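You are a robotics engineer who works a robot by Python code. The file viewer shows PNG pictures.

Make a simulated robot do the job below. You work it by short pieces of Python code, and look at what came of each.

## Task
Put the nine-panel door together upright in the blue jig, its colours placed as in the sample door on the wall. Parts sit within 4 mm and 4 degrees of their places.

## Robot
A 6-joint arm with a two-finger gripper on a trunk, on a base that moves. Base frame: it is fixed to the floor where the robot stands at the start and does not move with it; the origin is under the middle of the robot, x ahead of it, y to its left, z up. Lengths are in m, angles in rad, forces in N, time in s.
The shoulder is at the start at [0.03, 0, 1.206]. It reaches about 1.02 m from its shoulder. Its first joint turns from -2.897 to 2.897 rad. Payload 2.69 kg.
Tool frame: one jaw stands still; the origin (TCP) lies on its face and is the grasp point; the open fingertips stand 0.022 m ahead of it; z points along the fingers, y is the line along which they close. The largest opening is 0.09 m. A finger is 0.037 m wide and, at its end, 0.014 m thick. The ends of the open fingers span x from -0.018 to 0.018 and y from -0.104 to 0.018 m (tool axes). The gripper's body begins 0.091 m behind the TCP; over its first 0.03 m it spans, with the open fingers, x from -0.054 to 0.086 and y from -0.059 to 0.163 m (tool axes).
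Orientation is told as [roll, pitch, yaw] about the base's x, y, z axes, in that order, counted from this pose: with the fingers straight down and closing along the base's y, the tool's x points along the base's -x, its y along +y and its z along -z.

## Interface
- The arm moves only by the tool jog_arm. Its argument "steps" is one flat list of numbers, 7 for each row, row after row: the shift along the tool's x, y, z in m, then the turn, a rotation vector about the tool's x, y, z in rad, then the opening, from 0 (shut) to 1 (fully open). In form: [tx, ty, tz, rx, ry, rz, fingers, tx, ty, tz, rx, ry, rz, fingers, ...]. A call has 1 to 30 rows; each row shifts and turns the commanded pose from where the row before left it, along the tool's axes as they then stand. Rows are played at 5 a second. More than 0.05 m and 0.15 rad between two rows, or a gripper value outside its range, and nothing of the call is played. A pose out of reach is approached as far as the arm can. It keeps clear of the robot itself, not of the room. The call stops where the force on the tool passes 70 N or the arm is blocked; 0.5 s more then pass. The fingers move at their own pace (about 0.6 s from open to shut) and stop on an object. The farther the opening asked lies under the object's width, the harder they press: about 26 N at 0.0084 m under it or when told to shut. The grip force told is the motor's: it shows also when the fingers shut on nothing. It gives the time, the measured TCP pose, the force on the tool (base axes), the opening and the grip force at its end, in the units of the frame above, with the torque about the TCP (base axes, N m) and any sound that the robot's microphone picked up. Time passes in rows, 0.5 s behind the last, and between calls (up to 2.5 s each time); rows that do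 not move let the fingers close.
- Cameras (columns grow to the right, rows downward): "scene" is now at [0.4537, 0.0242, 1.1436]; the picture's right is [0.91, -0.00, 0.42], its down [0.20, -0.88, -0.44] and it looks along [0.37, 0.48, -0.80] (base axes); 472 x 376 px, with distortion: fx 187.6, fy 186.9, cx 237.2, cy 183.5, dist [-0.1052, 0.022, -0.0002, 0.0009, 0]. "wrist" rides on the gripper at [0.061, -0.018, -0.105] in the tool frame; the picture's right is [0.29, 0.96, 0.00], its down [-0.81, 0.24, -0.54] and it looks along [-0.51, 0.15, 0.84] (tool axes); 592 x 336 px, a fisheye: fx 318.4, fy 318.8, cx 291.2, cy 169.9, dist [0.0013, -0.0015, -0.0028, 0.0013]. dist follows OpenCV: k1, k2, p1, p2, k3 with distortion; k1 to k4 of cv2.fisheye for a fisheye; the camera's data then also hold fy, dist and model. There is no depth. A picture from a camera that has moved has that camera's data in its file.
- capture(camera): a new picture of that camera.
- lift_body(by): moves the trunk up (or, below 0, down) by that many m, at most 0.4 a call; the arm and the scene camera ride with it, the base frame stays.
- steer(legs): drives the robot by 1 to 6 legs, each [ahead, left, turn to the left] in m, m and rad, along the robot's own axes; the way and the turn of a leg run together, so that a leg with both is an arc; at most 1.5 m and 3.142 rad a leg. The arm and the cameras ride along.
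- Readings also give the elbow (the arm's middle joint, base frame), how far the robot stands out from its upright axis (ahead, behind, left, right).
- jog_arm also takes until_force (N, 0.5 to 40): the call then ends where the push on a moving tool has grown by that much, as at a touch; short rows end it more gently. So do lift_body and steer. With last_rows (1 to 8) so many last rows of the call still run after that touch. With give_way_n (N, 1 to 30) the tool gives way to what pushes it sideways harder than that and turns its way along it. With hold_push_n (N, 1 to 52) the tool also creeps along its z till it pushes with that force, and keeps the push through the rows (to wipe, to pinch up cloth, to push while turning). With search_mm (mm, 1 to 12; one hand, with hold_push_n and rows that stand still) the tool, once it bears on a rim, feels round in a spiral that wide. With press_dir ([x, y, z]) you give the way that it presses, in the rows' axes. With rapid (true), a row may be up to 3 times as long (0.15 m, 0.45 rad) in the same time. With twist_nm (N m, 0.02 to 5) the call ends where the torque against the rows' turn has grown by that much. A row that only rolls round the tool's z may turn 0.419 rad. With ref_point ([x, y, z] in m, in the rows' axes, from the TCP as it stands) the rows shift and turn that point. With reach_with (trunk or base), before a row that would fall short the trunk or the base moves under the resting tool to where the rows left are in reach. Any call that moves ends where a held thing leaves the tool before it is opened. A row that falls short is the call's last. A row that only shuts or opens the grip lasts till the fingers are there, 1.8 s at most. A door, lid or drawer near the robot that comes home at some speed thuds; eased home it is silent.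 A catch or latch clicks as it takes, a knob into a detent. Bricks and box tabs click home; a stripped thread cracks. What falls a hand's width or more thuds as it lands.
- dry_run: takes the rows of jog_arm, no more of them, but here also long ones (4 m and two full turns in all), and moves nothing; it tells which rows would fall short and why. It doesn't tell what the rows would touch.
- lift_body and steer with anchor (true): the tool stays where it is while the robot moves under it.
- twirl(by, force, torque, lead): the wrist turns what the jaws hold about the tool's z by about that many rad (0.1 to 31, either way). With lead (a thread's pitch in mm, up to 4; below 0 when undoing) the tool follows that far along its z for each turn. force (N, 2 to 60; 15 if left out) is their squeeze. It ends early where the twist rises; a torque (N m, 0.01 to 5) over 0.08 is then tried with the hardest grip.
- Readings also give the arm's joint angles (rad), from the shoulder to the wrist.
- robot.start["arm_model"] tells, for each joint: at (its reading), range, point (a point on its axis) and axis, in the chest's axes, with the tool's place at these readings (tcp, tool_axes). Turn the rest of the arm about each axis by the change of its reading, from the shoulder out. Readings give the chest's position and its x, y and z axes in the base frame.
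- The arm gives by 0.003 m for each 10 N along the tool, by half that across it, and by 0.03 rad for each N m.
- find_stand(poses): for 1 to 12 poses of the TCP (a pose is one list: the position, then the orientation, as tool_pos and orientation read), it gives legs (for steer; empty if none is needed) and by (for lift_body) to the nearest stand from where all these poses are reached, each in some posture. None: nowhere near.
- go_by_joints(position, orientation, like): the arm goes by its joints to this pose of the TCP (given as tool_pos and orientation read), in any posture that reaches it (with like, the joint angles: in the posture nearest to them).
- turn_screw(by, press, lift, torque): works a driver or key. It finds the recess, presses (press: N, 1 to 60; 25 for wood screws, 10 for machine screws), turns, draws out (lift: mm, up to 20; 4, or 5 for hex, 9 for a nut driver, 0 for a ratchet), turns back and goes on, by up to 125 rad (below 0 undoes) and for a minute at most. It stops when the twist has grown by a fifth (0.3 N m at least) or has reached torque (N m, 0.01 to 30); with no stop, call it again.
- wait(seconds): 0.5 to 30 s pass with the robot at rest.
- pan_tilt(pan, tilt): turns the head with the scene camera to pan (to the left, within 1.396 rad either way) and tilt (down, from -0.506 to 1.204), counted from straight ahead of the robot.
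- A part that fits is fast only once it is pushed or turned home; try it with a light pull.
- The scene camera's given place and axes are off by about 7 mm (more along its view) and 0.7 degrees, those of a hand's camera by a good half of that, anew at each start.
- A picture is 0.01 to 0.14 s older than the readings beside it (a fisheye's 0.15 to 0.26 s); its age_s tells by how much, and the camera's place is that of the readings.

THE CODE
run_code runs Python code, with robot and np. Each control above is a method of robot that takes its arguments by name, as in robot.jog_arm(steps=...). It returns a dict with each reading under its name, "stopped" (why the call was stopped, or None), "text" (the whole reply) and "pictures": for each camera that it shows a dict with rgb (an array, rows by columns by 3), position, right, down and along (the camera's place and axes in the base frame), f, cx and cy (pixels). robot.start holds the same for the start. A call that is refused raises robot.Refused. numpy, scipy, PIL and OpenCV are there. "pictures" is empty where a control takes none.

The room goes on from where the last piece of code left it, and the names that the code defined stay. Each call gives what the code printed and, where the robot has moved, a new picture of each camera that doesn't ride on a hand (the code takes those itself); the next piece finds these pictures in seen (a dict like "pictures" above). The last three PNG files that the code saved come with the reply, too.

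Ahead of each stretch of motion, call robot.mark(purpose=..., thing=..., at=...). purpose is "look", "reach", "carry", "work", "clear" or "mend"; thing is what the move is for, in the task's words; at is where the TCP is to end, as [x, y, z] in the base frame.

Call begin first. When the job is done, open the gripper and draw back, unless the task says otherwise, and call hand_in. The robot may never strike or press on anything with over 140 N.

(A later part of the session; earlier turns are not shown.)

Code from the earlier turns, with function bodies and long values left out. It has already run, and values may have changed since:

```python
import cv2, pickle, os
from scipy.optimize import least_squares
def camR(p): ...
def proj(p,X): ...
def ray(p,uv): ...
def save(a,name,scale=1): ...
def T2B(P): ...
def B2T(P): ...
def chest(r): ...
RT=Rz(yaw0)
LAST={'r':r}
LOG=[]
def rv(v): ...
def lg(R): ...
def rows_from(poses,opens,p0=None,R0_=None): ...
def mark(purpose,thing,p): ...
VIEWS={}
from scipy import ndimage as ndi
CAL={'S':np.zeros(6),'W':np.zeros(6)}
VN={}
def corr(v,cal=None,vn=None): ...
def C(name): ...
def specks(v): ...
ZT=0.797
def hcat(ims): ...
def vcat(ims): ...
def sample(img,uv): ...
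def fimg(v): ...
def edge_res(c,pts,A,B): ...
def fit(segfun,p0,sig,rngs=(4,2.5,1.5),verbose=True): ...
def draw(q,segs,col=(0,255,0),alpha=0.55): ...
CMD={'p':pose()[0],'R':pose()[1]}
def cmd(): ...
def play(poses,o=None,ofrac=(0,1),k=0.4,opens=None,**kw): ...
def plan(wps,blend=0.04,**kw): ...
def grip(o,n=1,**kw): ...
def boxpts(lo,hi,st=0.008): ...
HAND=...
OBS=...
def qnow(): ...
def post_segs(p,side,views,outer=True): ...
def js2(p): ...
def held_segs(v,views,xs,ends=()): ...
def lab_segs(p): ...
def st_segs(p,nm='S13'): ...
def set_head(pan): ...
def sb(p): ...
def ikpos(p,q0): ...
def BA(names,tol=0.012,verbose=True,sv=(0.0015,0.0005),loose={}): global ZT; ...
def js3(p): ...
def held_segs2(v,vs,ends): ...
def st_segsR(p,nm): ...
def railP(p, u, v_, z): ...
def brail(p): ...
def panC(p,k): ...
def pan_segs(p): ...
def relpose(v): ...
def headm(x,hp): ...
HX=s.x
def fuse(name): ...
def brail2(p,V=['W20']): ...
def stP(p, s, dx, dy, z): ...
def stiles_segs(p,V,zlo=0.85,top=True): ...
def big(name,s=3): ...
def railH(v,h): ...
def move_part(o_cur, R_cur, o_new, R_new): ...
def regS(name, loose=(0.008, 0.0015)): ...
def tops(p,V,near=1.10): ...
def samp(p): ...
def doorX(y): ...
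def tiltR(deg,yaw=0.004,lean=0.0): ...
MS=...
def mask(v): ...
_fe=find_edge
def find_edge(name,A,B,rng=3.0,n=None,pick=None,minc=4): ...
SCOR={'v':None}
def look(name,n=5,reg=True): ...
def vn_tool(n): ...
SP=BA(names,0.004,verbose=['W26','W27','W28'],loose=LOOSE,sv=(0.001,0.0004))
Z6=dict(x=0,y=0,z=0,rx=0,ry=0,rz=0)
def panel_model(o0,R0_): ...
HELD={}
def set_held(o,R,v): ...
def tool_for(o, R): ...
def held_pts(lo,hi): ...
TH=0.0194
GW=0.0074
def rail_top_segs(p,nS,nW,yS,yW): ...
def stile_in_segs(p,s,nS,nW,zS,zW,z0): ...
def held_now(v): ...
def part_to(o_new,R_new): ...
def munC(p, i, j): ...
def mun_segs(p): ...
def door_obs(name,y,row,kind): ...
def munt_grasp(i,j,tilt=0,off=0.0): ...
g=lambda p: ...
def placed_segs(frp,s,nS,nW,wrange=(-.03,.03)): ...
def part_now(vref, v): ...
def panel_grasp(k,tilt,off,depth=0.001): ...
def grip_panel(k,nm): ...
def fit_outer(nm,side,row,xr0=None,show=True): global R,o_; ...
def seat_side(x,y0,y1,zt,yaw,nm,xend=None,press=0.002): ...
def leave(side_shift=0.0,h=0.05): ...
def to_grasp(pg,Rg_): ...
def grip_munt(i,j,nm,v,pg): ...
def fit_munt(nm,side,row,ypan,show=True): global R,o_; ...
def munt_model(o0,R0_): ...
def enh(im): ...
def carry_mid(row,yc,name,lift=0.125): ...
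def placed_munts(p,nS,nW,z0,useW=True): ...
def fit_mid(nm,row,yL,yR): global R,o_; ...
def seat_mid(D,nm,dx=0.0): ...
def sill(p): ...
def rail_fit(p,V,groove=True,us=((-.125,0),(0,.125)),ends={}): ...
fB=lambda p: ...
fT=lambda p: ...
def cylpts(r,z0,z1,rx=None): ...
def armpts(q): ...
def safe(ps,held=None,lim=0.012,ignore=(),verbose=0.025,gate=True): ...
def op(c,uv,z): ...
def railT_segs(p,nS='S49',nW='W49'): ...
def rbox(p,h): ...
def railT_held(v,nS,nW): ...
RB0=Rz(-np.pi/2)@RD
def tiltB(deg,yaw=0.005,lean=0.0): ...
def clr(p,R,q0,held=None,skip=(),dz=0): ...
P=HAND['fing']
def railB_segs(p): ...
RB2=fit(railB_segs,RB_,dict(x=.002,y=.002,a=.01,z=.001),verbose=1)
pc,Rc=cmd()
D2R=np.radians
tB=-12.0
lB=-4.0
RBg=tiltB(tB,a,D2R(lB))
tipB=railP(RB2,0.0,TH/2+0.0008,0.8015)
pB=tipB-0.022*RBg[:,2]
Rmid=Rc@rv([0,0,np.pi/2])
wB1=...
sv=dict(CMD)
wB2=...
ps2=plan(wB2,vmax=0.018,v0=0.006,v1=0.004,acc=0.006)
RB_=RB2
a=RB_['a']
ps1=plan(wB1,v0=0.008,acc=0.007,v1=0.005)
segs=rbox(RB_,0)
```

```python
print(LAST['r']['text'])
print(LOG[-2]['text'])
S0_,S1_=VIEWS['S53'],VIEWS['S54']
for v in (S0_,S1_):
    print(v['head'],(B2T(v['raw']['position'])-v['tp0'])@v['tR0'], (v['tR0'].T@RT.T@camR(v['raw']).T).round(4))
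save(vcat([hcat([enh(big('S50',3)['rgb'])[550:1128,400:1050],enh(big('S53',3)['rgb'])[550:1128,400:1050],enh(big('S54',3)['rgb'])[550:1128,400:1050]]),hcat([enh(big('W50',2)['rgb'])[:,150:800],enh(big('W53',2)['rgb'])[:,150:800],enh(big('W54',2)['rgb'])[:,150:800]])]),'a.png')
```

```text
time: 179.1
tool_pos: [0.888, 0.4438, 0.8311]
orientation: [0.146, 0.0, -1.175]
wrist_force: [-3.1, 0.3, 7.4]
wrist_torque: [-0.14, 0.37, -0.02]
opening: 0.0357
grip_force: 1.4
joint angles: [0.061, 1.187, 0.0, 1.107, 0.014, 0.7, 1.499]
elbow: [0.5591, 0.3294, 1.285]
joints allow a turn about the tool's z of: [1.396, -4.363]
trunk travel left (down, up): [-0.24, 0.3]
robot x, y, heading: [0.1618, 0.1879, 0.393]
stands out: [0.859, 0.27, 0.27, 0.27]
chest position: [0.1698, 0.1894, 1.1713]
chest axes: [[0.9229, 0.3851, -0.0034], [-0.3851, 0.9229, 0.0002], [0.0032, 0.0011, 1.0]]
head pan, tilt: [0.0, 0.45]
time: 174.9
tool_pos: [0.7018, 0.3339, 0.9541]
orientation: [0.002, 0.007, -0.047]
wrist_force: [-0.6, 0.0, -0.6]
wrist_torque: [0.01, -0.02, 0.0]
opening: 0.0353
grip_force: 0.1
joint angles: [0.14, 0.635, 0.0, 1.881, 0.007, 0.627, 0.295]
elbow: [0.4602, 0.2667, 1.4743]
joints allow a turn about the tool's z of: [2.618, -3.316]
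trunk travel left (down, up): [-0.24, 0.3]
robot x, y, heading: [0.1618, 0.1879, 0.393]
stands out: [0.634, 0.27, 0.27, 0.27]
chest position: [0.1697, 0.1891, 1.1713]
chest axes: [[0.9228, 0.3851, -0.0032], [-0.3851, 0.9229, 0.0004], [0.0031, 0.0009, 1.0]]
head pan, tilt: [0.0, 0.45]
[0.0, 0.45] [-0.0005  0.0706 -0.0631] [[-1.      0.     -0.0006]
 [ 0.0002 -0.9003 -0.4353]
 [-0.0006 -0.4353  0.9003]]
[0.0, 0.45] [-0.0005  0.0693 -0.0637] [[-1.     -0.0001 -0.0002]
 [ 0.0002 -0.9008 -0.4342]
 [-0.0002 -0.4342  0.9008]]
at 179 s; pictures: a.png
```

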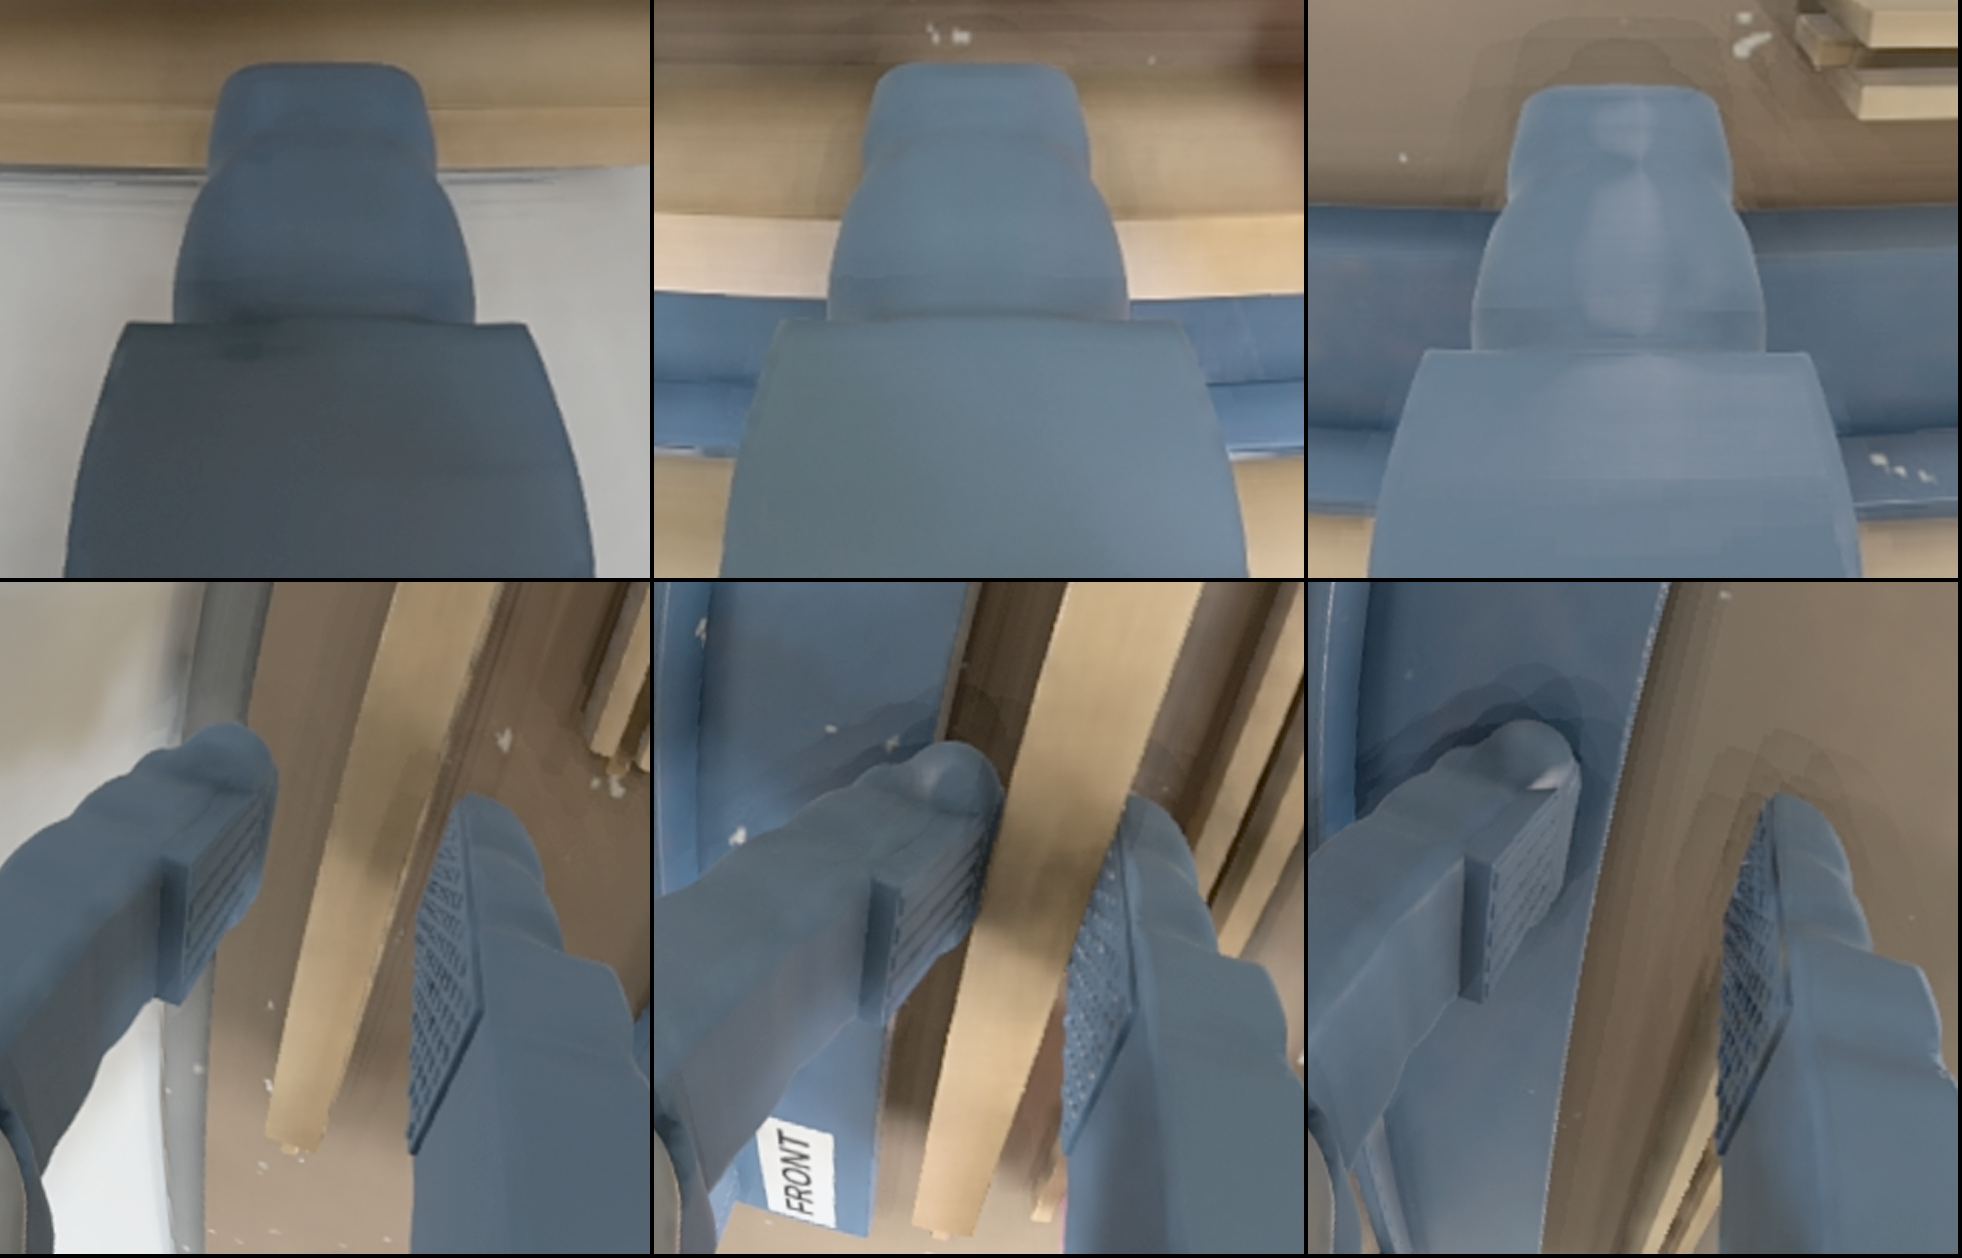

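```python
def spk(name):
    v=VIEWS[name]
    if 'sp' not in v: v['sp']=specks(v)
    D=np.array([s[:2] for s in v['sp'] if s[3]=='t']).reshape(-1,2)
    return D,np.array([op(C(name),d,ZT) for d in D]).reshape(-1,3)
for n in ('S49','S50','S51','W49','W50','W51','W54','S54'):
    D,P=spk(n); print(n,[(tuple(np.round(d).astype(int).tolist()),tuple(np.round(p[:2],4).tolist())) for d,p in zip(D,P)])
q=big('S54',3); im=enh(q['rgb']).copy()
for p in SP:
    u=proj(q,T2B([p[0],p[1],ZT]))[0]
    if abs(u).max()<3000: cv2.circle(im,tuple(np.round(u).astype(int).tolist()),6,(0,255,0),1)
save(im,'a.png')
```

```text
S49 [((47, 148), (1.0507, -0.1391)), ((14, 202), (1.1177, -0.2418))]
S50 [((342, 70), (0.9761, 0.1202)), ((462, 120), (1.0059, 0.2213)), ((409, 140), (1.0215, 0.1864)), ((31, 179), (1.0512, -0.1392)), ((425, 187), (1.0669, 0.2255)), ((452, 188), (1.0683, 0.2546)), ((455, 202), (1.0862, 0.27))]
S51 [((381, 58), (0.9756, 0.1205)), ((456, 150), (1.0209, 0.1866))]
W49 [((380, 193), (1.0167, 0.0599)), ((235, 213), (1.1108, 0.1248)), ((249, 254), (1.0917, 0.1617)), ((239, 319), (1.0843, 0.2681))]
W50 [((210, 211), (1.0936, 0.1619)), ((206, 291), (1.0865, 0.2688)), ((212, 324), (1.0749, 0.3333)), ((268, 328), (1.0135, 0.3038))]
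W51 [((380, 193), (0.9995, 0.0808)), ((203, 243), (1.0927, 0.1615)), ((204, 284), (1.0876, 0.2076))]
W54 [((505, 17), (1.094, 0.162)), ((491, 23), (1.086, 0.1539)), ((420, 70), (1.0538, 0.1122)), ((500, 83), (1.1131, 0.1251)), ((376, 167), (1.0552, 0.0507)), ((209, 266), (0.9735, -0.0511))]
S54 [((75, 54), (1.09, 0.1628)), ((459, 65), (1.0844, -0.0594)), ((90, 68), (1.0819, 0.1548)), ((397, 99), (1.0646, -0.0254)), ((269, 119), (1.0511, 0.0514)), ((163, 122), (1.0496, 0.1131)), ((437, 158), (1.0297, -0.0637)), ((65, 175), (1.0181, 0.1868)), ((278, 189), (1.0086, 0.0432)), ((30, 195), (1.0032, 0.2209)), ((165, 236), (0.973, 0.1211)), ((67, 238), (0.9673, 0.2015))]
at 179 s; pictures: a.png
```

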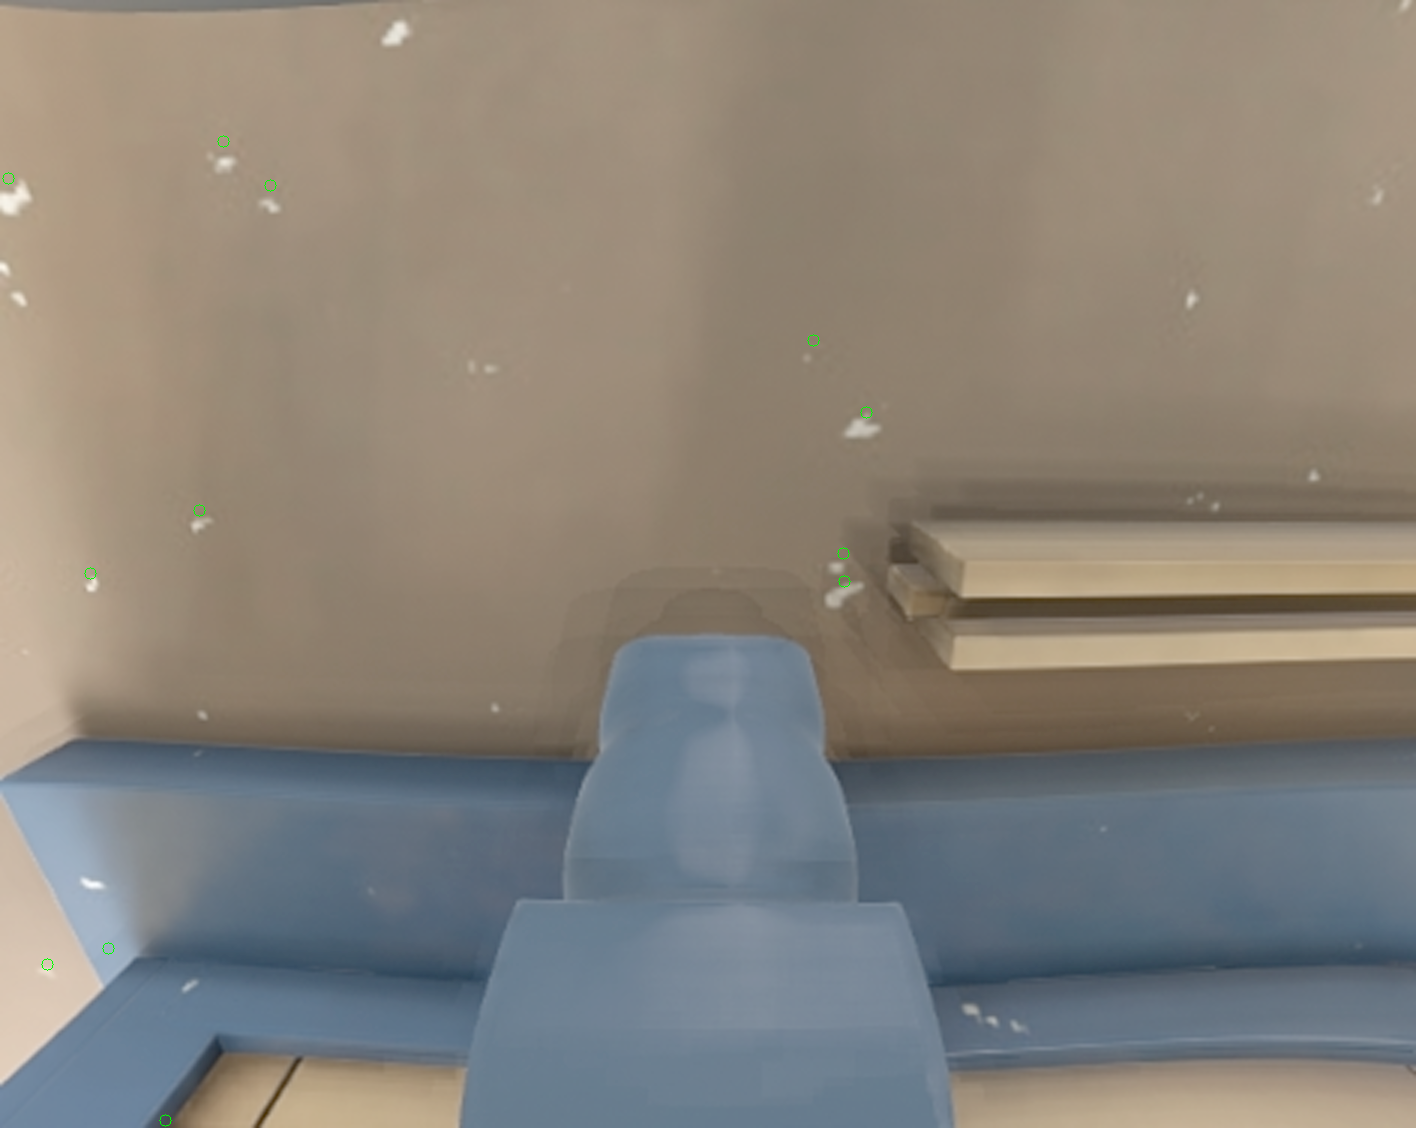

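```python
_corr0=corr
def corr(v,cal=None,vn=None):
    if cal is None and 'cal' in v: cal=CAL2[v['cal']]
    return _corr0(v,cal,vn)
CAL2={'S2':CAL['S'].copy()}
VIEWS['S54']['cal']='S2'
print(CAL)
# finger outline from an old picture with a bright, plain background
def edge_pt(name,uv,n,rng=2.5):
    s=np.arange(-rng-1,rng+1.01,0.125); n=np.array(n,float); n/=np.linalg.norm(n); t=np.array([-n[1],n[0]])
    G=np.array(uv)[None,None]+t[None,None]*np.linspace(-1.5,1.5,5)[:,None,None]+n[None,None]*s[None,:,None]
    I=sample(fimg(VIEWS[name]),(G+.5)*4-.5).reshape(5,len(s),3).mean(0)
    g=ndi.gaussian_filter1d(I,3,axis=0,order=1)*8; m=np.linalg.norm(g,axis=1); k=8+np.argmax(m[8:-8])
    return np.array(uv)+n*(s[k]+0.125*0.5*(m[k-1]-m[k+1])/(m[k-1]-2*m[k]+m[k+1]-1e-9)),m[k]
# (x,y) in the 3x crops shown before (offset 400,550), normal, assumed tool y
OUT=[((290,64),(0,1),.008),((322,63),(0,1),.008),((355,64),(0,1),.008),((214,120),(1,.15),.008),((429,120),(1,-.15),.008),((178,265),(1,.15),.010),((469,265),(1,-.15),.010),((186,235),(1,.3),.010),((461,235),(1,-.3),.010),
     ((150,323),(0,1),.024),((500,324),(0,1),.024),((104,380),(1,.35),.022),((550,380),(1,-.35),.022),((82,470),(1,.2),.022),((578,470),(1,-.2),.022),((70,545),(1,.1),.022),((591,545),(1,-.1),.022)]
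FING=[]
for (x,y),n,ty in OUT:
    uv0=(np.array([x+400,y+550])+.5)/3-.5; Ps=[]
    for nm in ('S50','S49','S47'):
        u,m=edge_pt(nm,uv0,n); v=VIEWS[nm]; c=corr(v,None,np.r_[RT@v['tR']@SCOR['v'][:3],RT@v['tR']@SCOR['v'][3:]])
        d=v['tR'].T@B2T(ray(c,u)[0]); o=v['tR'].T@(B2T(c['position'])-v['tp']); Ps.append((o+d*(ty-o[1])/d[1],u,m))
    U=np.array([p[1] for p in Ps]); i=np.argsort(U@np.array(n))[1]; FING.append((Ps[i][0],np.array(n)/np.linalg.norm(n))); print(Ps[i][0].round(4),(U@n-(U@n)[i]).round(2),[int(p[2]) for p in Ps])
```

```text
{'S': array([ 0.003 , -0.0073, -0.0002,  0.0014,  0.001 ,  0.0035]), 'W': array([-0.0029,  0.0017,  0.0001,  0.001 , -0.0011,  0.004 ])}
[0.0055 0.008  0.0332] [ 0.    0.56 -0.03] [24, 25, 108]
[-0.0008  0.008   0.0333] [ 0.    0.26 -0.21] [26, 25, 89]
[-0.0073  0.008   0.0332] [ 0.    0.5  -0.03] [35, 24, 108]
[0.0178 0.008  0.0145] [ 0.   -0.15  0.13] [21, 40, 78]
[-0.0187  0.008   0.0146] [ 0.   -0.02  0.1 ] [25, 64, 87]
[ 0.0171  0.01   -0.0164] [ 0.   -0.13  0.27] [62, 67, 65]
[-0.018   0.01   -0.0163] [ 0.   -0.03  0.01] [75, 87, 73]
[ 0.0171  0.01   -0.0117] [ 0.   -0.18  0.28] [63, 75, 169]
[-0.0181  0.01   -0.0117] [ 0.   -0.18  0.09] [88, 109, 177]
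[ 0.0138  0.024  -0.0333] [ 0.    1.24 -1.51] [84, 84, 85]
[-0.0146  0.024  -0.0333] [ 0.    1.2  -0.99] [106, 140, 112]
[ 0.0169  0.022  -0.0372] [ 0.   -0.25  0.36] [93, 102, 115]
[-0.0179  0.022  -0.0371] [ 0.   -0.16  0.02] [116, 116, 102]
[ 0.0167  0.022  -0.0436] [ 0.   -0.42  0.65] [85, 95, 111]
[-0.0177  0.022  -0.0435] [ 0.    0.05 -0.02] [117, 119, 96]
[ 0.016   0.022  -0.0478] [ 0.   -0.71  0.67] [68, 86, 100]
[-0.017   0.022  -0.0477] [ 0.    0.28 -0.27] [116, 110, 90]
at 179 s; pictures: none, as the robot has not moved
```

```python
v=VIEWS['S50']; c=corr(v,None,np.r_[RT@v['tR']@SCOR['v'][:3],RT@v['tR']@SCOR['v'][3:]]); oc=v['tR'].T@(B2T(c['position'])-v['tp'])
for i in range(3):
    P,n=FING[i]; d=P-oc; FING[i]=(oc+d*(0.022-oc[2])/d[2],n)
for i in (3,4):
    P,n=FING[i]; d=P-oc; FING[i]=(oc+d*(0.011-oc[1])/d[1],n)
print([f[0].round(4) for f in FING[:5]])
DW,PW_=spk('W54'); REF=[p for p in PW_]+[np.r_[p,ZT] for p in SP if 0.95<p[0]<1.12 and 0.0<p[1]<0.24]+[np.array([0.9758,0.1203,ZT])]
REF=np.array(REF); VIEWS['S54'].pop('sp',None); DS,_=spk('S54')
x=CAL['S'].copy(); x[0]+=0.015; x[4]-=0.002
v=VIEWS['S54']
for it,(tol,rng) in enumerate(((6,5),(3,3),(2,2),(1.5,1.5))):
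    CAL2['S2']=x.copy(); c=C('S54')
    uv=proj(c,T2B(REF)); d=np.linalg.norm(uv[:,None]-DS[None],axis=2); i=np.nonzero(d.min(1)<tol)[0]; j=d.argmin(1)[i]
    FP=np.array([v['tp']+v['tR']@f[0] for f in FING]); FN=np.array([f[1] for f in FING])
    FU=np.array([edge_pt('S54',u,n,rng)[0] for u,n in zip(proj(c,T2B(FP)),FN)])
    ES=[(A,B,_fe('S54',A,B,rng)) for A,B in [(railP(RB_,.05,s,RB_['z']),railP(RB_,.125,s,RB_['z'])) for s in (-TH/2,GW/2)]]
    def res(x):
        c=corr(v,x); e=[(proj(c,T2B(REF[i]))-DS[j]).ravel()/0.5,((proj(c,T2B(FP))-FU)*FN).sum(1)/0.5]+[edge_res(c,p,A,B)/1.0 for A,B,p in ES if len(p)]
        e=np.concatenate(e); return np.r_[np.sign(e)*np.sqrt(4*np.log1p(e**2/4)),(x-CAL['S'])/np.r_[[.03]*3,[.004]*3]]
    s=least_squares(res,x,x_scale=1e-3); x=s.x; c=corr(v,x)
    print(len(i),(x-CAL['S'])*1e3,np.sqrt(np.diag(np.linalg.inv(s.jac.T@s.jac)))*1e3)
print((proj(c,T2B(REF[i]))-DS[j]).round(1).tolist()); print(((proj(c,T2B(FP))-FU)*FN).sum(1).round(1)); print([np.median(edge_res(c,p,A,B)).round(2) for A,B,p in ES if len(p)])
CAL2['S2']=x.copy()
q=draw(big('S54',3),rbox(RB_,0)+[(railP(RB_,.03,s,RB_['z']),railP(RB_,.13,s,RB_['z'])) for s in (-TH/2,-GW/2,GW/2,TH/2)]); im=enh(q['rgb']).copy()
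for p in list(REF)+list(FP):
    u=proj(q,T2B(p))[0]
    if abs(u).max()<3000: cv2.circle(im,tuple(np.round(u).astype(int).tolist()),6,(0,255,0),1)
save(im,'a.png')
```

```text
[array([0.0049, 0.0149, 0.022 ]), array([-0.0006,  0.015 ,  0.022 ]), array([-0.0064,  0.0149,  0.022 ]), array([0.0169, 0.011 , 0.0106]), array([-0.0177,  0.011 ,  0.0107])]
11 [ 8.0447 -0.0039  2.9185  1.0287 -2.1815 -1.0345] [2.2454 1.3876 0.9752 0.1188 0.2343 0.1849]
11 [ 5.099  -0.6039  2.5296  1.176  -2.511  -1.1823] [1.757  1.3368 0.9494 0.1015 0.1862 0.1392]
11 [-1.5532 -1.5419  1.7301  1.477  -3.2574 -1.6047] [1.7024 1.4483 0.9654 0.1051 0.176  0.1372]
10 [-6.2445 -3.1824  2.1271  1.7405 -3.6243 -1.8932] [1.8113 1.6526 0.9695 0.1152 0.1872 0.1502]
[[-0.4, -0.2], [-0.2, -0.5], [-0.5, -1.3], [-0.8, 0.1], [-0.4, -0.2], [-0.7, 0.5], [-1.0, 0.5], [1.5, -0.0], [1.5, 0.1], [0.1, -0.2]]
[ 2.6 -2.4  0.8  0.1  0.5  0.   0.5  0.3  0.7 -1.7 -2.1 -0.4  0.7 -0.3  0.1  0.1 -0.3]
[np.float64(0.41), np.float64(0.69)]
at 179 s; pictures: a.png
```

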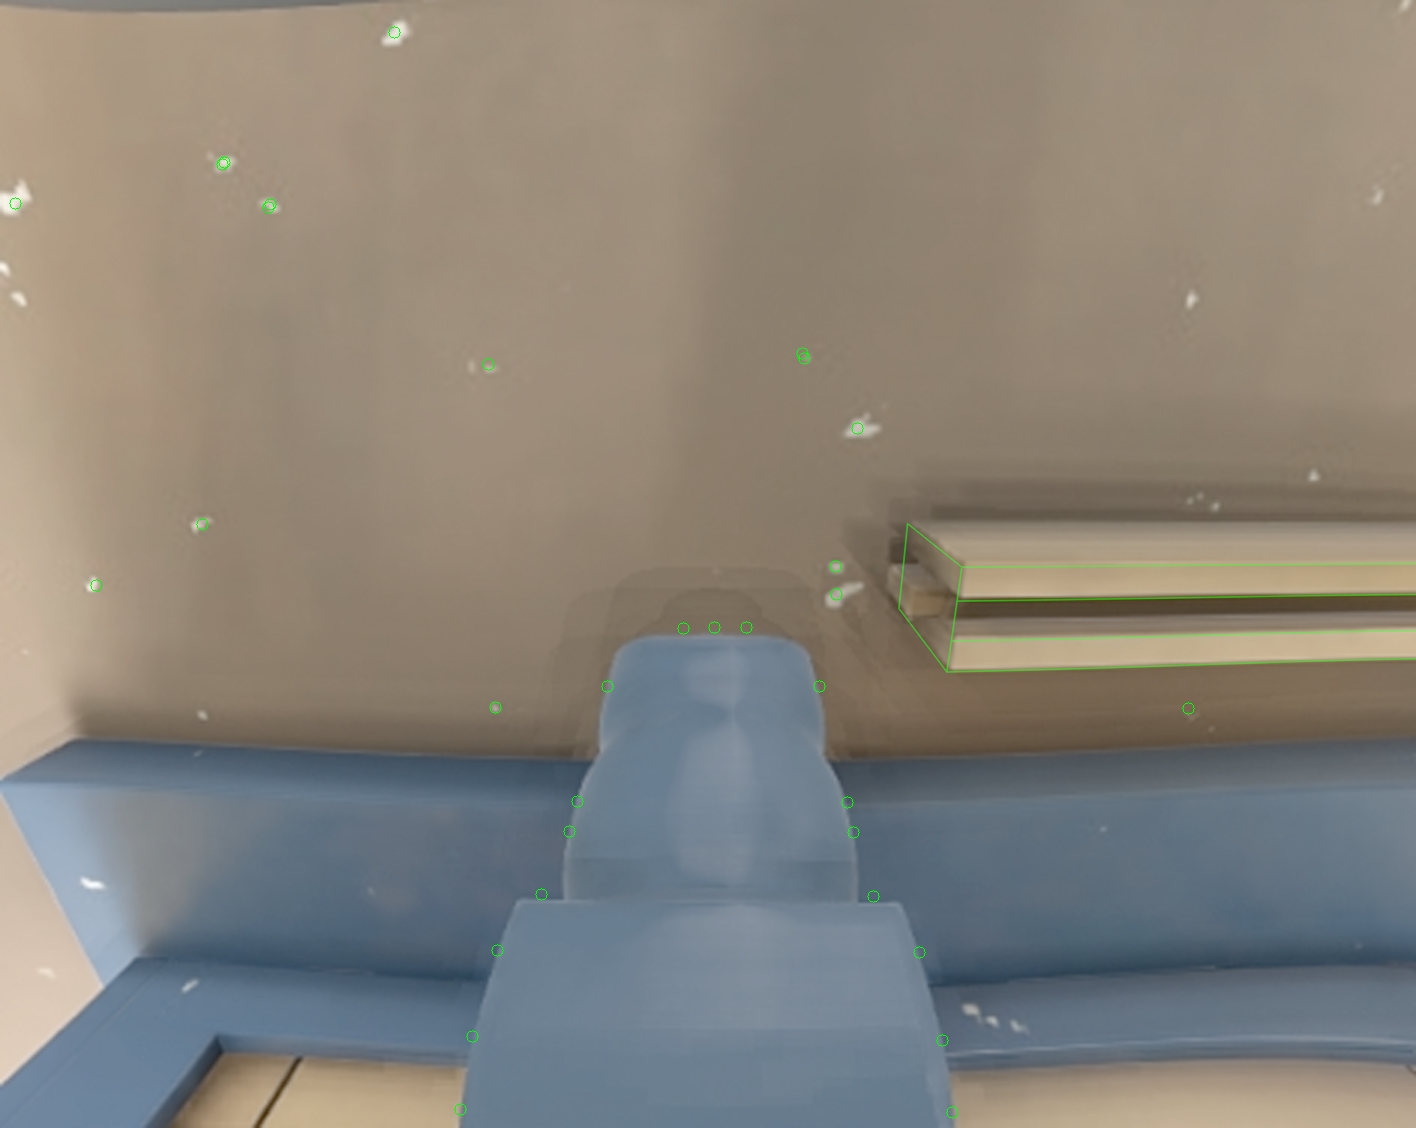

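```python
x=CAL['S']+[0,0,0.002,0.0017,-0.0041,-0.002]
for it,(tol,rng) in enumerate(((3,3),(2.5,2.5),(2.5,2.5))):
    CAL2['S2']=x.copy(); c=C('S54')
    uv=proj(c,T2B(REF)); d=np.linalg.norm(uv[:,None]-DS[None],axis=2); i=np.nonzero(d.min(1)<tol)[0]; j=d.argmin(1)[i]
    FU=np.array([edge_pt('S54',u,n,rng)[0] for u,n in zip(proj(c,T2B(FP)),FN)])
    ES=[(A,B,_fe('S54',A,B,rng)) for A,B in [(railP(RB_,.05,s,RB_['z']),railP(RB_,.125,s,RB_['z'])) for s in (-TH/2,GW/2)]]
    def res2(y):   # y: mount offset (6) + this view's own pose error (6)
        c0=corr(v,y[:6],np.zeros(6)); c=corr(v,y[:6],y[6:])
        cf=corr(v,y[:6],np.r_[RT@v['tR']@SCOR['v'][:3],RT@v['tR']@SCOR['v'][3:]])
        c=corr(v,y[:6],y[6:]+np.r_[RT@v['tR']@SCOR['v'][:3],RT@v['tR']@SCOR['v'][3:]])
        e=[(proj(c,T2B(REF[i]))-DS[j]).ravel()/0.4,((proj(cf,T2B(FP))-FU)*FN).sum(1)/0.4]+[edge_res(c,p,A,B)/1.0 for A,B,p in ES if len(p)]
        e=np.concatenate(e); return np.r_[np.sign(e)*np.sqrt(4*np.log1p(e**2/4)),(y[:6]-CAL['S'])/np.r_[[.02]*3,[.005]*3],y[6:]/np.r_[[.002]*3,[.0012]*3]]
    s=least_squares(res2,np.r_[x,np.zeros(6)],x_scale=1e-3); x=s.x[:6]
    print(len(i),(x-CAL['S'])*1e3,s.x[6:]*1e3,np.sqrt(np.diag(np.linalg.inv(s.jac.T@s.jac)))[:6]*1e3)
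CAL2['S2']=x.copy(); c=C('S54')
print(((proj(c,T2B(FP))-FU)*FN).sum(1).round(1))
VN['S54']=VN['S54']+s.x[6:]; c=C('S54')
print((proj(c,T2B(REF[i]))-DS[j]).round(1).tolist()); print([np.median(edge_res(c,p,A,B)).round(2) for A,B,p in ES if len(p)])
print(MS)
```

```text
11 [ 7.0342  1.6794  1.4632  1.5065 -3.4745 -2.1289] [-1.2738  0.6078 -0.6984 -1.5095  0.1384 -0.1514] [2.1887 1.8435 2.0547 0.1341 0.1418 0.1242]
8 [ 5.6543  2.0418  0.6032  1.4564 -3.5567 -2.0955] [-1.5795  1.0547 -0.5641 -1.0381  0.1819 -0.0454] [2.3622 1.9006 2.244  0.1424 0.1484 0.1273]
8 [ 5.6697  2.0192  0.5986  1.4569 -3.5559 -2.096 ] [-1.5847  1.0532 -0.566  -1.0392  0.1796 -0.0476] [2.3613 1.899  2.2439 0.1424 0.1483 0.1272]
[-0.4 -0.1 -0.5  0.1 -0.5  0.1 -0.3  0.3 -0.1  0.5 -0.1 -0.   0.1 -0.  -0.   0.  -0. ]
[[0.3, -0.1], [0.3, -0.4], [-0.1, -1.1], [-1.2, -1.0], [-0.2, 0.4], [0.7, 0.2], [-0.0, 0.6], [-0.2, 0.6]]
[np.float64(0.41)]
[[205.     201.    ]
 [276.6667 201.    ]
 [281.     233.3333]
 [294.6667 266.6667]
 [295.3333 287.3333]
 [311.3333 288.3333]
 [323.3333 320.    ]
 [334.6667 376.    ]
 [151.6667 376.    ]
 [161.6667 320.    ]
 [172.6667 288.3333]
 [188.3333 287.3333]
 [189.3333 263.3333]
 [200.3333 233.3333]]
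at 179 s; pictures: none, as the robot has not moved
```

```python
_look0=look
def look(name,n=5,reg=True):
    S,W=_look0(name,n,reg); S['cal']='S2'; return S,W
MS=np.array([[202,208],[273.5,208],[277,240],[288,272],[289,296],[304,297],[314,328],[323,376],[150,376],[158,328],[169,297],[185,296],[186,270],[197,240]],float)
VIEWS['S54'].pop('mask',None)
def set_mov(o): HAND['mov']=boxpts([-0.017,-o-0.016,-0.04],[0.017,-o,0.018],0.006)
set_mov(0.031)
a=RB_['a']; RBg=tiltB(tB,a,D2R(lB)); tipB=railP(RB_,0.0,TH/2+0.0008,0.801); pB=tipB-0.022*RBg[:,2]
pc,Rc=cmd()
wB2=[(np.array([0.995,0.067,0.8325]),tiltB(0,a,D2R(-4.5)),0.005),(np.array([pB[0]+0.0045,0.066,0.831]),tiltB(0,a,D2R(lB)),0.008),(np.array([pB[0]+0.005,0.0,0.827]),tiltB(-3,a,D2R(lB)),0.02),(pB+[0.0045,0.012,0.002],RBg,0.006),(pB+[0.002,0,0],RBg)]
ps2=plan(wB2,vmax=0.016,v0=0.006,v1=0.004,acc=0.005)
safe(ps2,lim=0.008,ignore=['fing/railB','mov/railB','mov/jigbase','mov/table','fing/table'],verbose=0.025)
for p,Rr in ps2:
    M=p+HAND['mov']@Rr.T; F=p+HAND['fing']@Rr.T; F=F[F[:,2]<0.82]; Ml=M[M[:,2]<0.82]
    print(p.round(4),'mov X %.4f..%.4f zmin %.4f  fix Xmin %.4f Ymin %.3f'%(Ml[:,0].min(),Ml[:,0].max(),M[:,2].min(),F[:,0].min(),F[:,1].min()))
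```

```text
rows 15 ik 0.0000 q [ 0.21  1.48  0.5  -0.22  1.05  1.45] clear: mov/jigbase 0@0, fing/railB 1@14, mov/railB 6@7, fing/table 8@14, head/sill 9@0, mov/table 9@14, head/wall 10@7, arm/stileR 17@14, body/Dm0L 20@0, fing/Dm0L 23@0
[0.9949 0.067  0.8322] mov X 0.9491..0.9657 zmin 0.8102  fix Xmin 0.9963 Ymin 0.049
[1.0071 0.0666 0.8319] mov X 0.9611..0.9776 zmin 0.8104  fix Xmin 1.0083 Ymin 0.049
[1.0219 0.0652 0.8311] mov X 0.9758..0.9923 zmin 0.8098  fix Xmin 1.0229 Ymin 0.047
[1.0255 0.0516 0.8301] mov X 0.9795..0.9959 zmin 0.8087  fix Xmin 1.0262 Ymin 0.033
[1.0257 0.0367 0.8292] mov X 0.9792..0.9961 zmin 0.8076  fix Xmin 1.0263 Ymin 0.018
[1.0258 0.0217 0.8283] mov X 0.9793..0.9962 zmin 0.8065  fix Xmin 1.0264 Ymin 0.003
[1.0259 0.0068 0.8275] mov X 0.9794..0.9963 zmin 0.8054  fix Xmin 1.0265 Ymin -0.012
[ 1.0259 -0.0082  0.8268] mov X 0.9794..0.9963 zmin 0.8045  fix Xmin 1.0265 Ymin -0.028
[ 1.0258 -0.0232  0.8263] mov X 0.9793..0.9962 zmin 0.8036  fix Xmin 1.0261 Ymin -0.043
[ 1.0257 -0.0381  0.8259] mov X 0.9788..0.9961 zmin 0.8027  fix Xmin 1.0260 Ymin -0.059
[ 1.0256 -0.0531  0.8254] mov X 0.9787..0.9960 zmin 0.8019  fix Xmin 1.0259 Ymin -0.074
[ 1.0255 -0.0681  0.825 ] mov X 0.9786..0.9960 zmin 0.8011  fix Xmin 1.0258 Ymin -0.090
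[ 1.0254 -0.0823  0.8246] mov X 0.9785..0.9958 zmin 0.8003  fix Xmin 1.0257 Ymin -0.104
[ 1.0241 -0.0925  0.8234] mov X 0.9772..0.9945 zmin 0.7991  fix Xmin 1.0244 Ymin -0.115
[ 1.0229 -0.0982  0.8225] mov X 0.9760..0.9933 zmin 0.7982  fix Xmin 1.0228 Ymin -0.120
at 179 s; pictures: none, as the robot has not moved
```

```python
pB=pB+[0,0,-0.002]
wB2[-2]=(pB+[0.0045,0.012,0.003],RBg,0.006); wB2[-1]=(pB+[0.0012,0,0],RBg)
ps2=plan(wB2,vmax=0.016,v0=0.005,v1=0.004,acc=0.004)
safe(ps2,lim=0.008,ignore=['fing/railB','mov/railB','mov/jigbase','mov/table','fing/table'],verbose=0.025)
d=robot.dry_run(steps=rows_from(ps2,[0.345]*len(ps2),*cmd()))['text']; print(d); assert 'every row' in d
mark('reach','mid rail',pB)
r=play(ps2,o=0.345,ofrac=(0,0.15))
S,W=look('55',5)
segs=rbox(RB_,0)
save(hcat([draw(big('S55',2),segs)['rgb'],draw(big('W55',2),segs)['rgb'][:,150:1100]]),'a.png')
```

```text
rows 15 ik 0.0000 q [ 0.21  1.48  0.51 -0.22  1.05  1.45] clear: mov/jigbase 0@0, fing/railB 0@14, mov/railB 6@7, fing/table 6@14, mov/table 7@14, head/sill 9@0, head/wall 10@7, arm/stileR 16@14, body/Dm0L 20@0, fing/Dm0L 22@0
every row is in reach
t 183.2 P [ 1.0226 -0.0966  0.8189] rpy° [  4.07 -11.69 -89.87] F [ 0.5 -0.1  1.1] M [-0.02  0.01 -0.04] open 0.0309 g 0.0 q [ 0.21  1.46  0.56 -0.22  1.02  1.46] err° [ 0.31 -0.07 -0.06]  
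   dP mm [ 0.5  1.6 -1.6]
fused [ 1.023  -0.0974  0.8183] vs cmd [ 0.7  0.2 -1.5] [ 0.14 -0.03 -0.07]
at 183 s; pictures: scene, a.png
```

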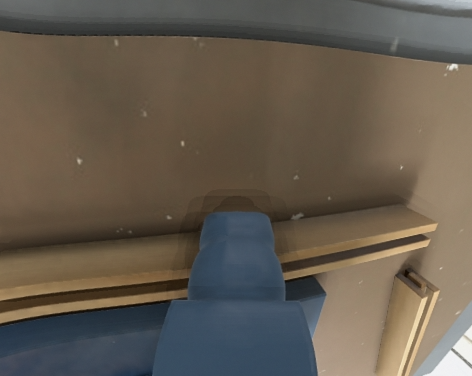

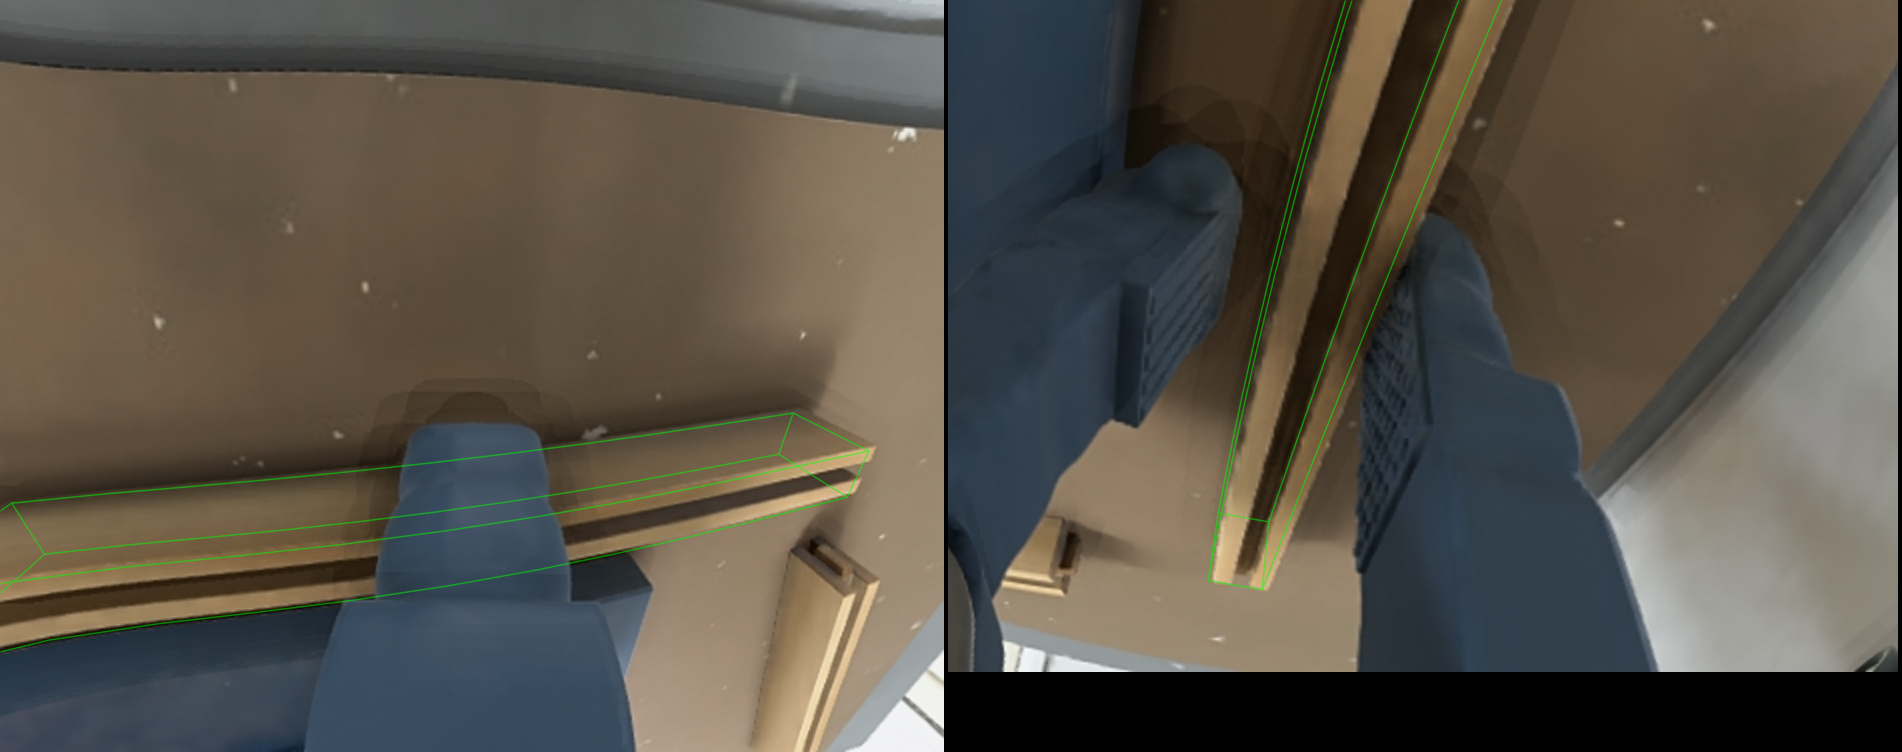

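```python
pc,Rc=cmd(); p1=pc+[-0.0012,0,0.0005]
r=play([(p1,Rc)]*3,opens=[0.28,0.22,0.0],k=0)
S,W=look('56',5)
def rail_held(o0,R0_,h,nS,nW,groove=True,us=((-.125,-.075),(-.075,-.03),(.03,.075),(.075,.125))):
    # frame: top centre of the rail; x along it (tool x side), y toward the fixed finger, z down
    def fr(p): return o0+R0_@np.array([p['x'],p['y'],p['z']]), R0_@rv([p['rx'],p['ry'],p['rz']])
    def f(p):
        o1,R1=fr(p); P=lambda x,y,z:o1+R1@np.array([x,y,z]); L=.13; t=TH/2; g=GW/2; o=[]
        ys=(t,g,-g,-t) if groove else (t,-t)
        for a,b in us: o+=[(P(a,t,h),P(b,t,h),[nS])]+[(P(a,y,0),P(b,y,0),[nS]) for y in ys if y!=-g]
        for s in(-1,1): o.append((P(s*L,t,.003),P(s*L,t,h-.003),[nS]))
        for a,b in ((-L+.004,-.04),(.025,.05)): o+=[(P(a,y,0),P(b,y,0),[nW]) for y in ys]
        o.append((P(-L,t-.001,0),P(-L,t-.005,0),[nW])); o.append((P(-L,-t+.005,0),P(-L,-t+.001,0),[nW]))
        return o
    return fr,f
o0=railP(RB_,0,-0.001,RB_['z']+0.0006); R0_=tiltB(0,RB_['a'],D2R(-3.3))
frB,fB_=rail_held(o0,R0_,0.028,'S56','W56')
rs2=dict(x=.003,y=.002,z=.002,rx=.06,ry=.02,rz=.01)
qB=fit(fB_,Z6,rs2,verbose=2)
o_,R=frB(qB); set_held(o_,R,S); print(o_,np.degrees(lg(R@RB0.T)),HELD['o'],lg(HELD['R']))
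save(hcat([draw(big('S56',2),fB_(qB))['rgb'],draw(big('W56',2),fB_(qB))['rgb'][:,150:1100]]),'a.png')
```

```text
t 184.3 P [ 1.0211 -0.0974  0.8199] rpy° [  3.9  -12.15 -89.92] F [-0.4 -0.4 -0.4] M [0.05 0.03 0.  ] open 0.0191 g 25.1 q [ 0.21  1.44  0.58 -0.22  1.01  1.46] err° [-0.27  0.13 -0.13]  ['mean force: [-0.03, 0.16, 0.35]']
   dP mm [-0.   0.2 -0.4]
fused [ 1.0215 -0.0972  0.8193] vs cmd [ 0.4  0.4 -1.1] [-0.28  0.05 -0.11]
x=0.0002(0.5)  y=0.0020(0.0)  z=-0.0002(0.0)  rx=0.0275(3.2)  ry=0.0001(0.7)  rz=-0.0069(0.5)
0S56:0.1/5 | 1S56:-0.1/5 | 2S56:-0.3/5 | 3S56:-0.1/5 | 4S56:0.1/4 | 5S56:0.7/7 | 6S56:-0.2/6 | 7S56:-0.0/6 | 8S56:-0.0/8 | 9S56:0.2/9 | 10S56:-0.2/10 | 11S56:0.1/6 | 12S56:-0.1/9 | 13S56:0.1/7 | 14S56:-0.2/7 | 15S56:0.1/9 | 16S56:1.2/1 | 18W56:0.2/7 | 19W56:-0.3/6 | 20W56:0.4/6 | 21W56:-0.7/5 | 22W56:0.3/4 | 23W56:-0.4/6 | 24W56:0.5/6 | 25W56:-1.1/4 | 26W56:0.0/1 | 27W56:0.2/1
[ 1.013  -0.1027  0.8177] [-0.0024 -1.7238  0.602 ] [-0.005  -0.0087  0.0021] [0.0382 0.2121 0.0015]
at 184 s; pictures: scene, a.png
```

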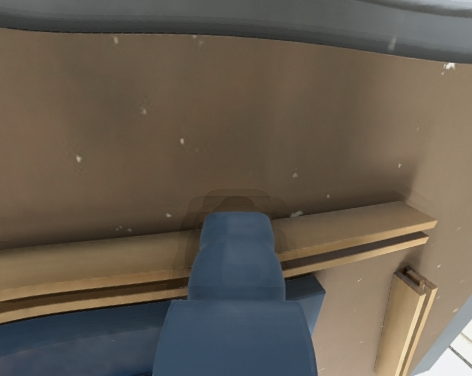

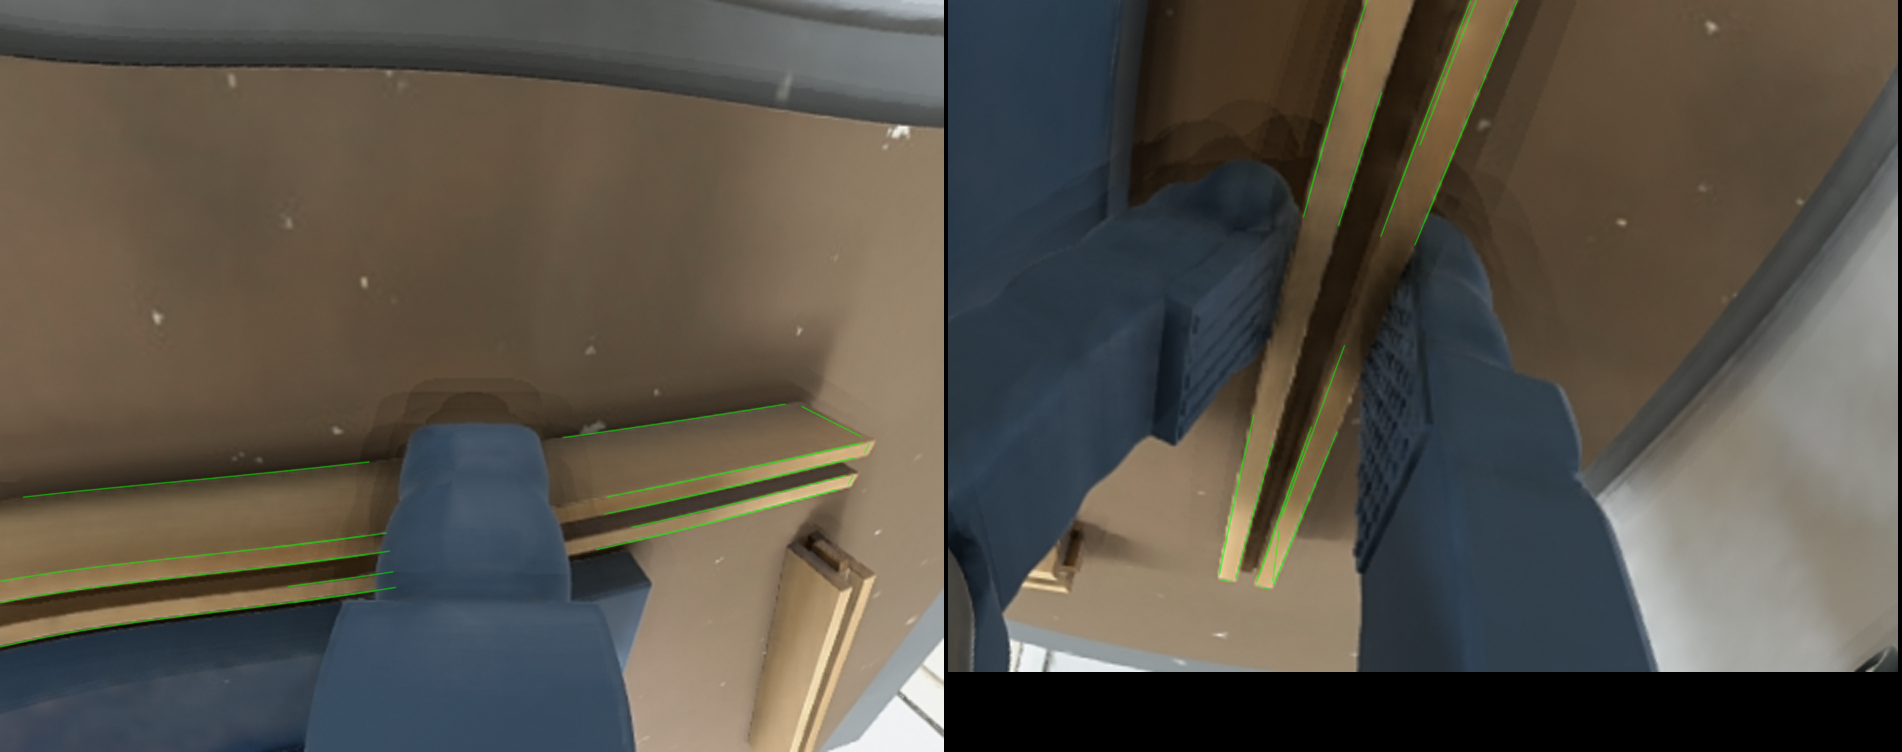

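```python
set_mov(0.0195); OBS.pop('railB',None)
mid_box=([-0.137,-TH/2,0],[0.137,TH/2,0.028]); HB=held_pts(*mid_box)
q0=qnow()
def quick(p,R,keys):
    parts=dict(HAND,held=HB); out=[]
    for k,o in keys:
        Wp=p+parts[k]@R.T; lo,hi=OBS[o]; out.append(np.linalg.norm(np.maximum(0,np.maximum(np.array(lo)-Wp,Wp-np.array(hi))),axis=1).min())
    return np.array(out)
keys=[('head','sill'),('mov','jigbase'),('held','jigbase'),('body','Dm0R'),('fing','Dm0R'),('body','postR')]
for z in (0.823,0.828,0.834,0.842,0.86,0.90,0.95):
    best=None
    for ld in np.arange(0,-17,-2):
        for X in np.arange(0.96,1.022,0.002):
            p=np.array([X,-0.06,z]); c=quick(p,tiltB(-12.15,0.003,D2R(ld)),keys)
            if best is None or c.min()>best[0]: best=(c.min(),ld,X,c)
    print(z,best[1],round(best[2],3),(best[3]*1e3).round(0))
```

```text
0.823 -2 1.022 [18. 18. 34. 61. 61. 72.]
0.828 0 1.022 [17. 17. 33. 65. 64. 74.]
0.834 -16 1.014 [14. 14. 24. 22. 33. 46.]
0.842 -16 1.012 [13. 15. 24. 23. 31. 45.]
0.86 -16 1.0 [19. 23. 23. 18. 19. 37.]
0.9 -16 0.99 [18. 62. 59. 27. 17. 55.]
0.95 -12 0.96 [ 33. 114. 110.  74.  34. 103.]
at 184 s; pictures: none, as the robot has not moved
```

```python
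import heapq
keys2=keys+[('mov','table'),('head','wall')]
Xs=np.arange(0.975,1.0235,0.002); Zs=np.r_[np.arange(0.820,0.85,0.002),np.arange(0.85,0.91,0.01)]; Ls=np.arange(0,-21,-2)
sub={k:v for k,v in dict(HAND,held=HB).items()}
G={}
for il,ld in enumerate(Ls):
    Rr=tiltB(-12.15,0.003,D2R(ld)); rot={k:v@Rr.T for k,v in sub.items()}
    for iz,z in enumerate(Zs):
        for ix,X in enumerate(Xs):
            p=np.array([X,-0.07,z]); c=[]
            for k,o in keys2:
                Wp=p+rot[k]; lo,hi=OBS[o]; d=np.linalg.norm(np.maximum(0,np.maximum(np.array(lo)-Wp,Wp-np.array(hi))),axis=1).min()
                c.append(d+(0.004 if k=='head' else 0.005 if o=='table' else 0))
            G[il,iz,ix]=min(c)
st=(2,0,len(Xs)-2); best={st:G[st]}; prev={}; h=[(-G[st],0,st)]
while h:
    w,n,u=heapq.heappop(h)
    if u[1]==len(Zs)-1: break
    for d in [(a,b,c) for a in(-1,0,1) for b in(0,1) for c in(-1,0,1)]:
        v_=tuple(np.add(u,d).tolist())
        if v_ in G and v_!=u:
            w2=min(-w,G[v_])
            if w2>best.get(v_,-1)+1e-9: best[v_]=w2; prev[v_]=u; heapq.heappush(h,(-w2,n+1,v_))
pth=[u]
while pth[-1] in prev: pth.append(prev[pth[-1]])
for u in pth[::-1]: print(Ls[u[0]],round(Zs[u[1]],3),round(Xs[u[2]],3),round(G[u]*1e3))
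```

```text
-4 0.82 1.021 12
-4 0.82 1.019 12
-6 0.822 1.017 13
-8 0.822 1.015 12
-10 0.822 1.013 9
-12 0.824 1.011 9
-12 0.826 1.011 9
-12 0.828 1.011 9
-14 0.83 1.011 10
-14 0.832 1.011 11
-12 0.834 1.009 9
-12 0.836 1.009 9
-12 0.838 1.009 9
-14 0.84 1.007 9
-12 0.842 1.007 10
-12 0.844 1.005 10
-12 0.846 1.003 11
-10 0.848 1.001 9
-10 0.85 0.999 10
-10 0.85 0.997 12
-10 0.86 0.995 12
-10 0.87 0.993 12
-10 0.88 0.991 12
-10 0.89 0.989 13
-10 0.9 0.987 13
-8 0.91 0.985 9
at 184 s; pictures: none, as the robot has not moved
```

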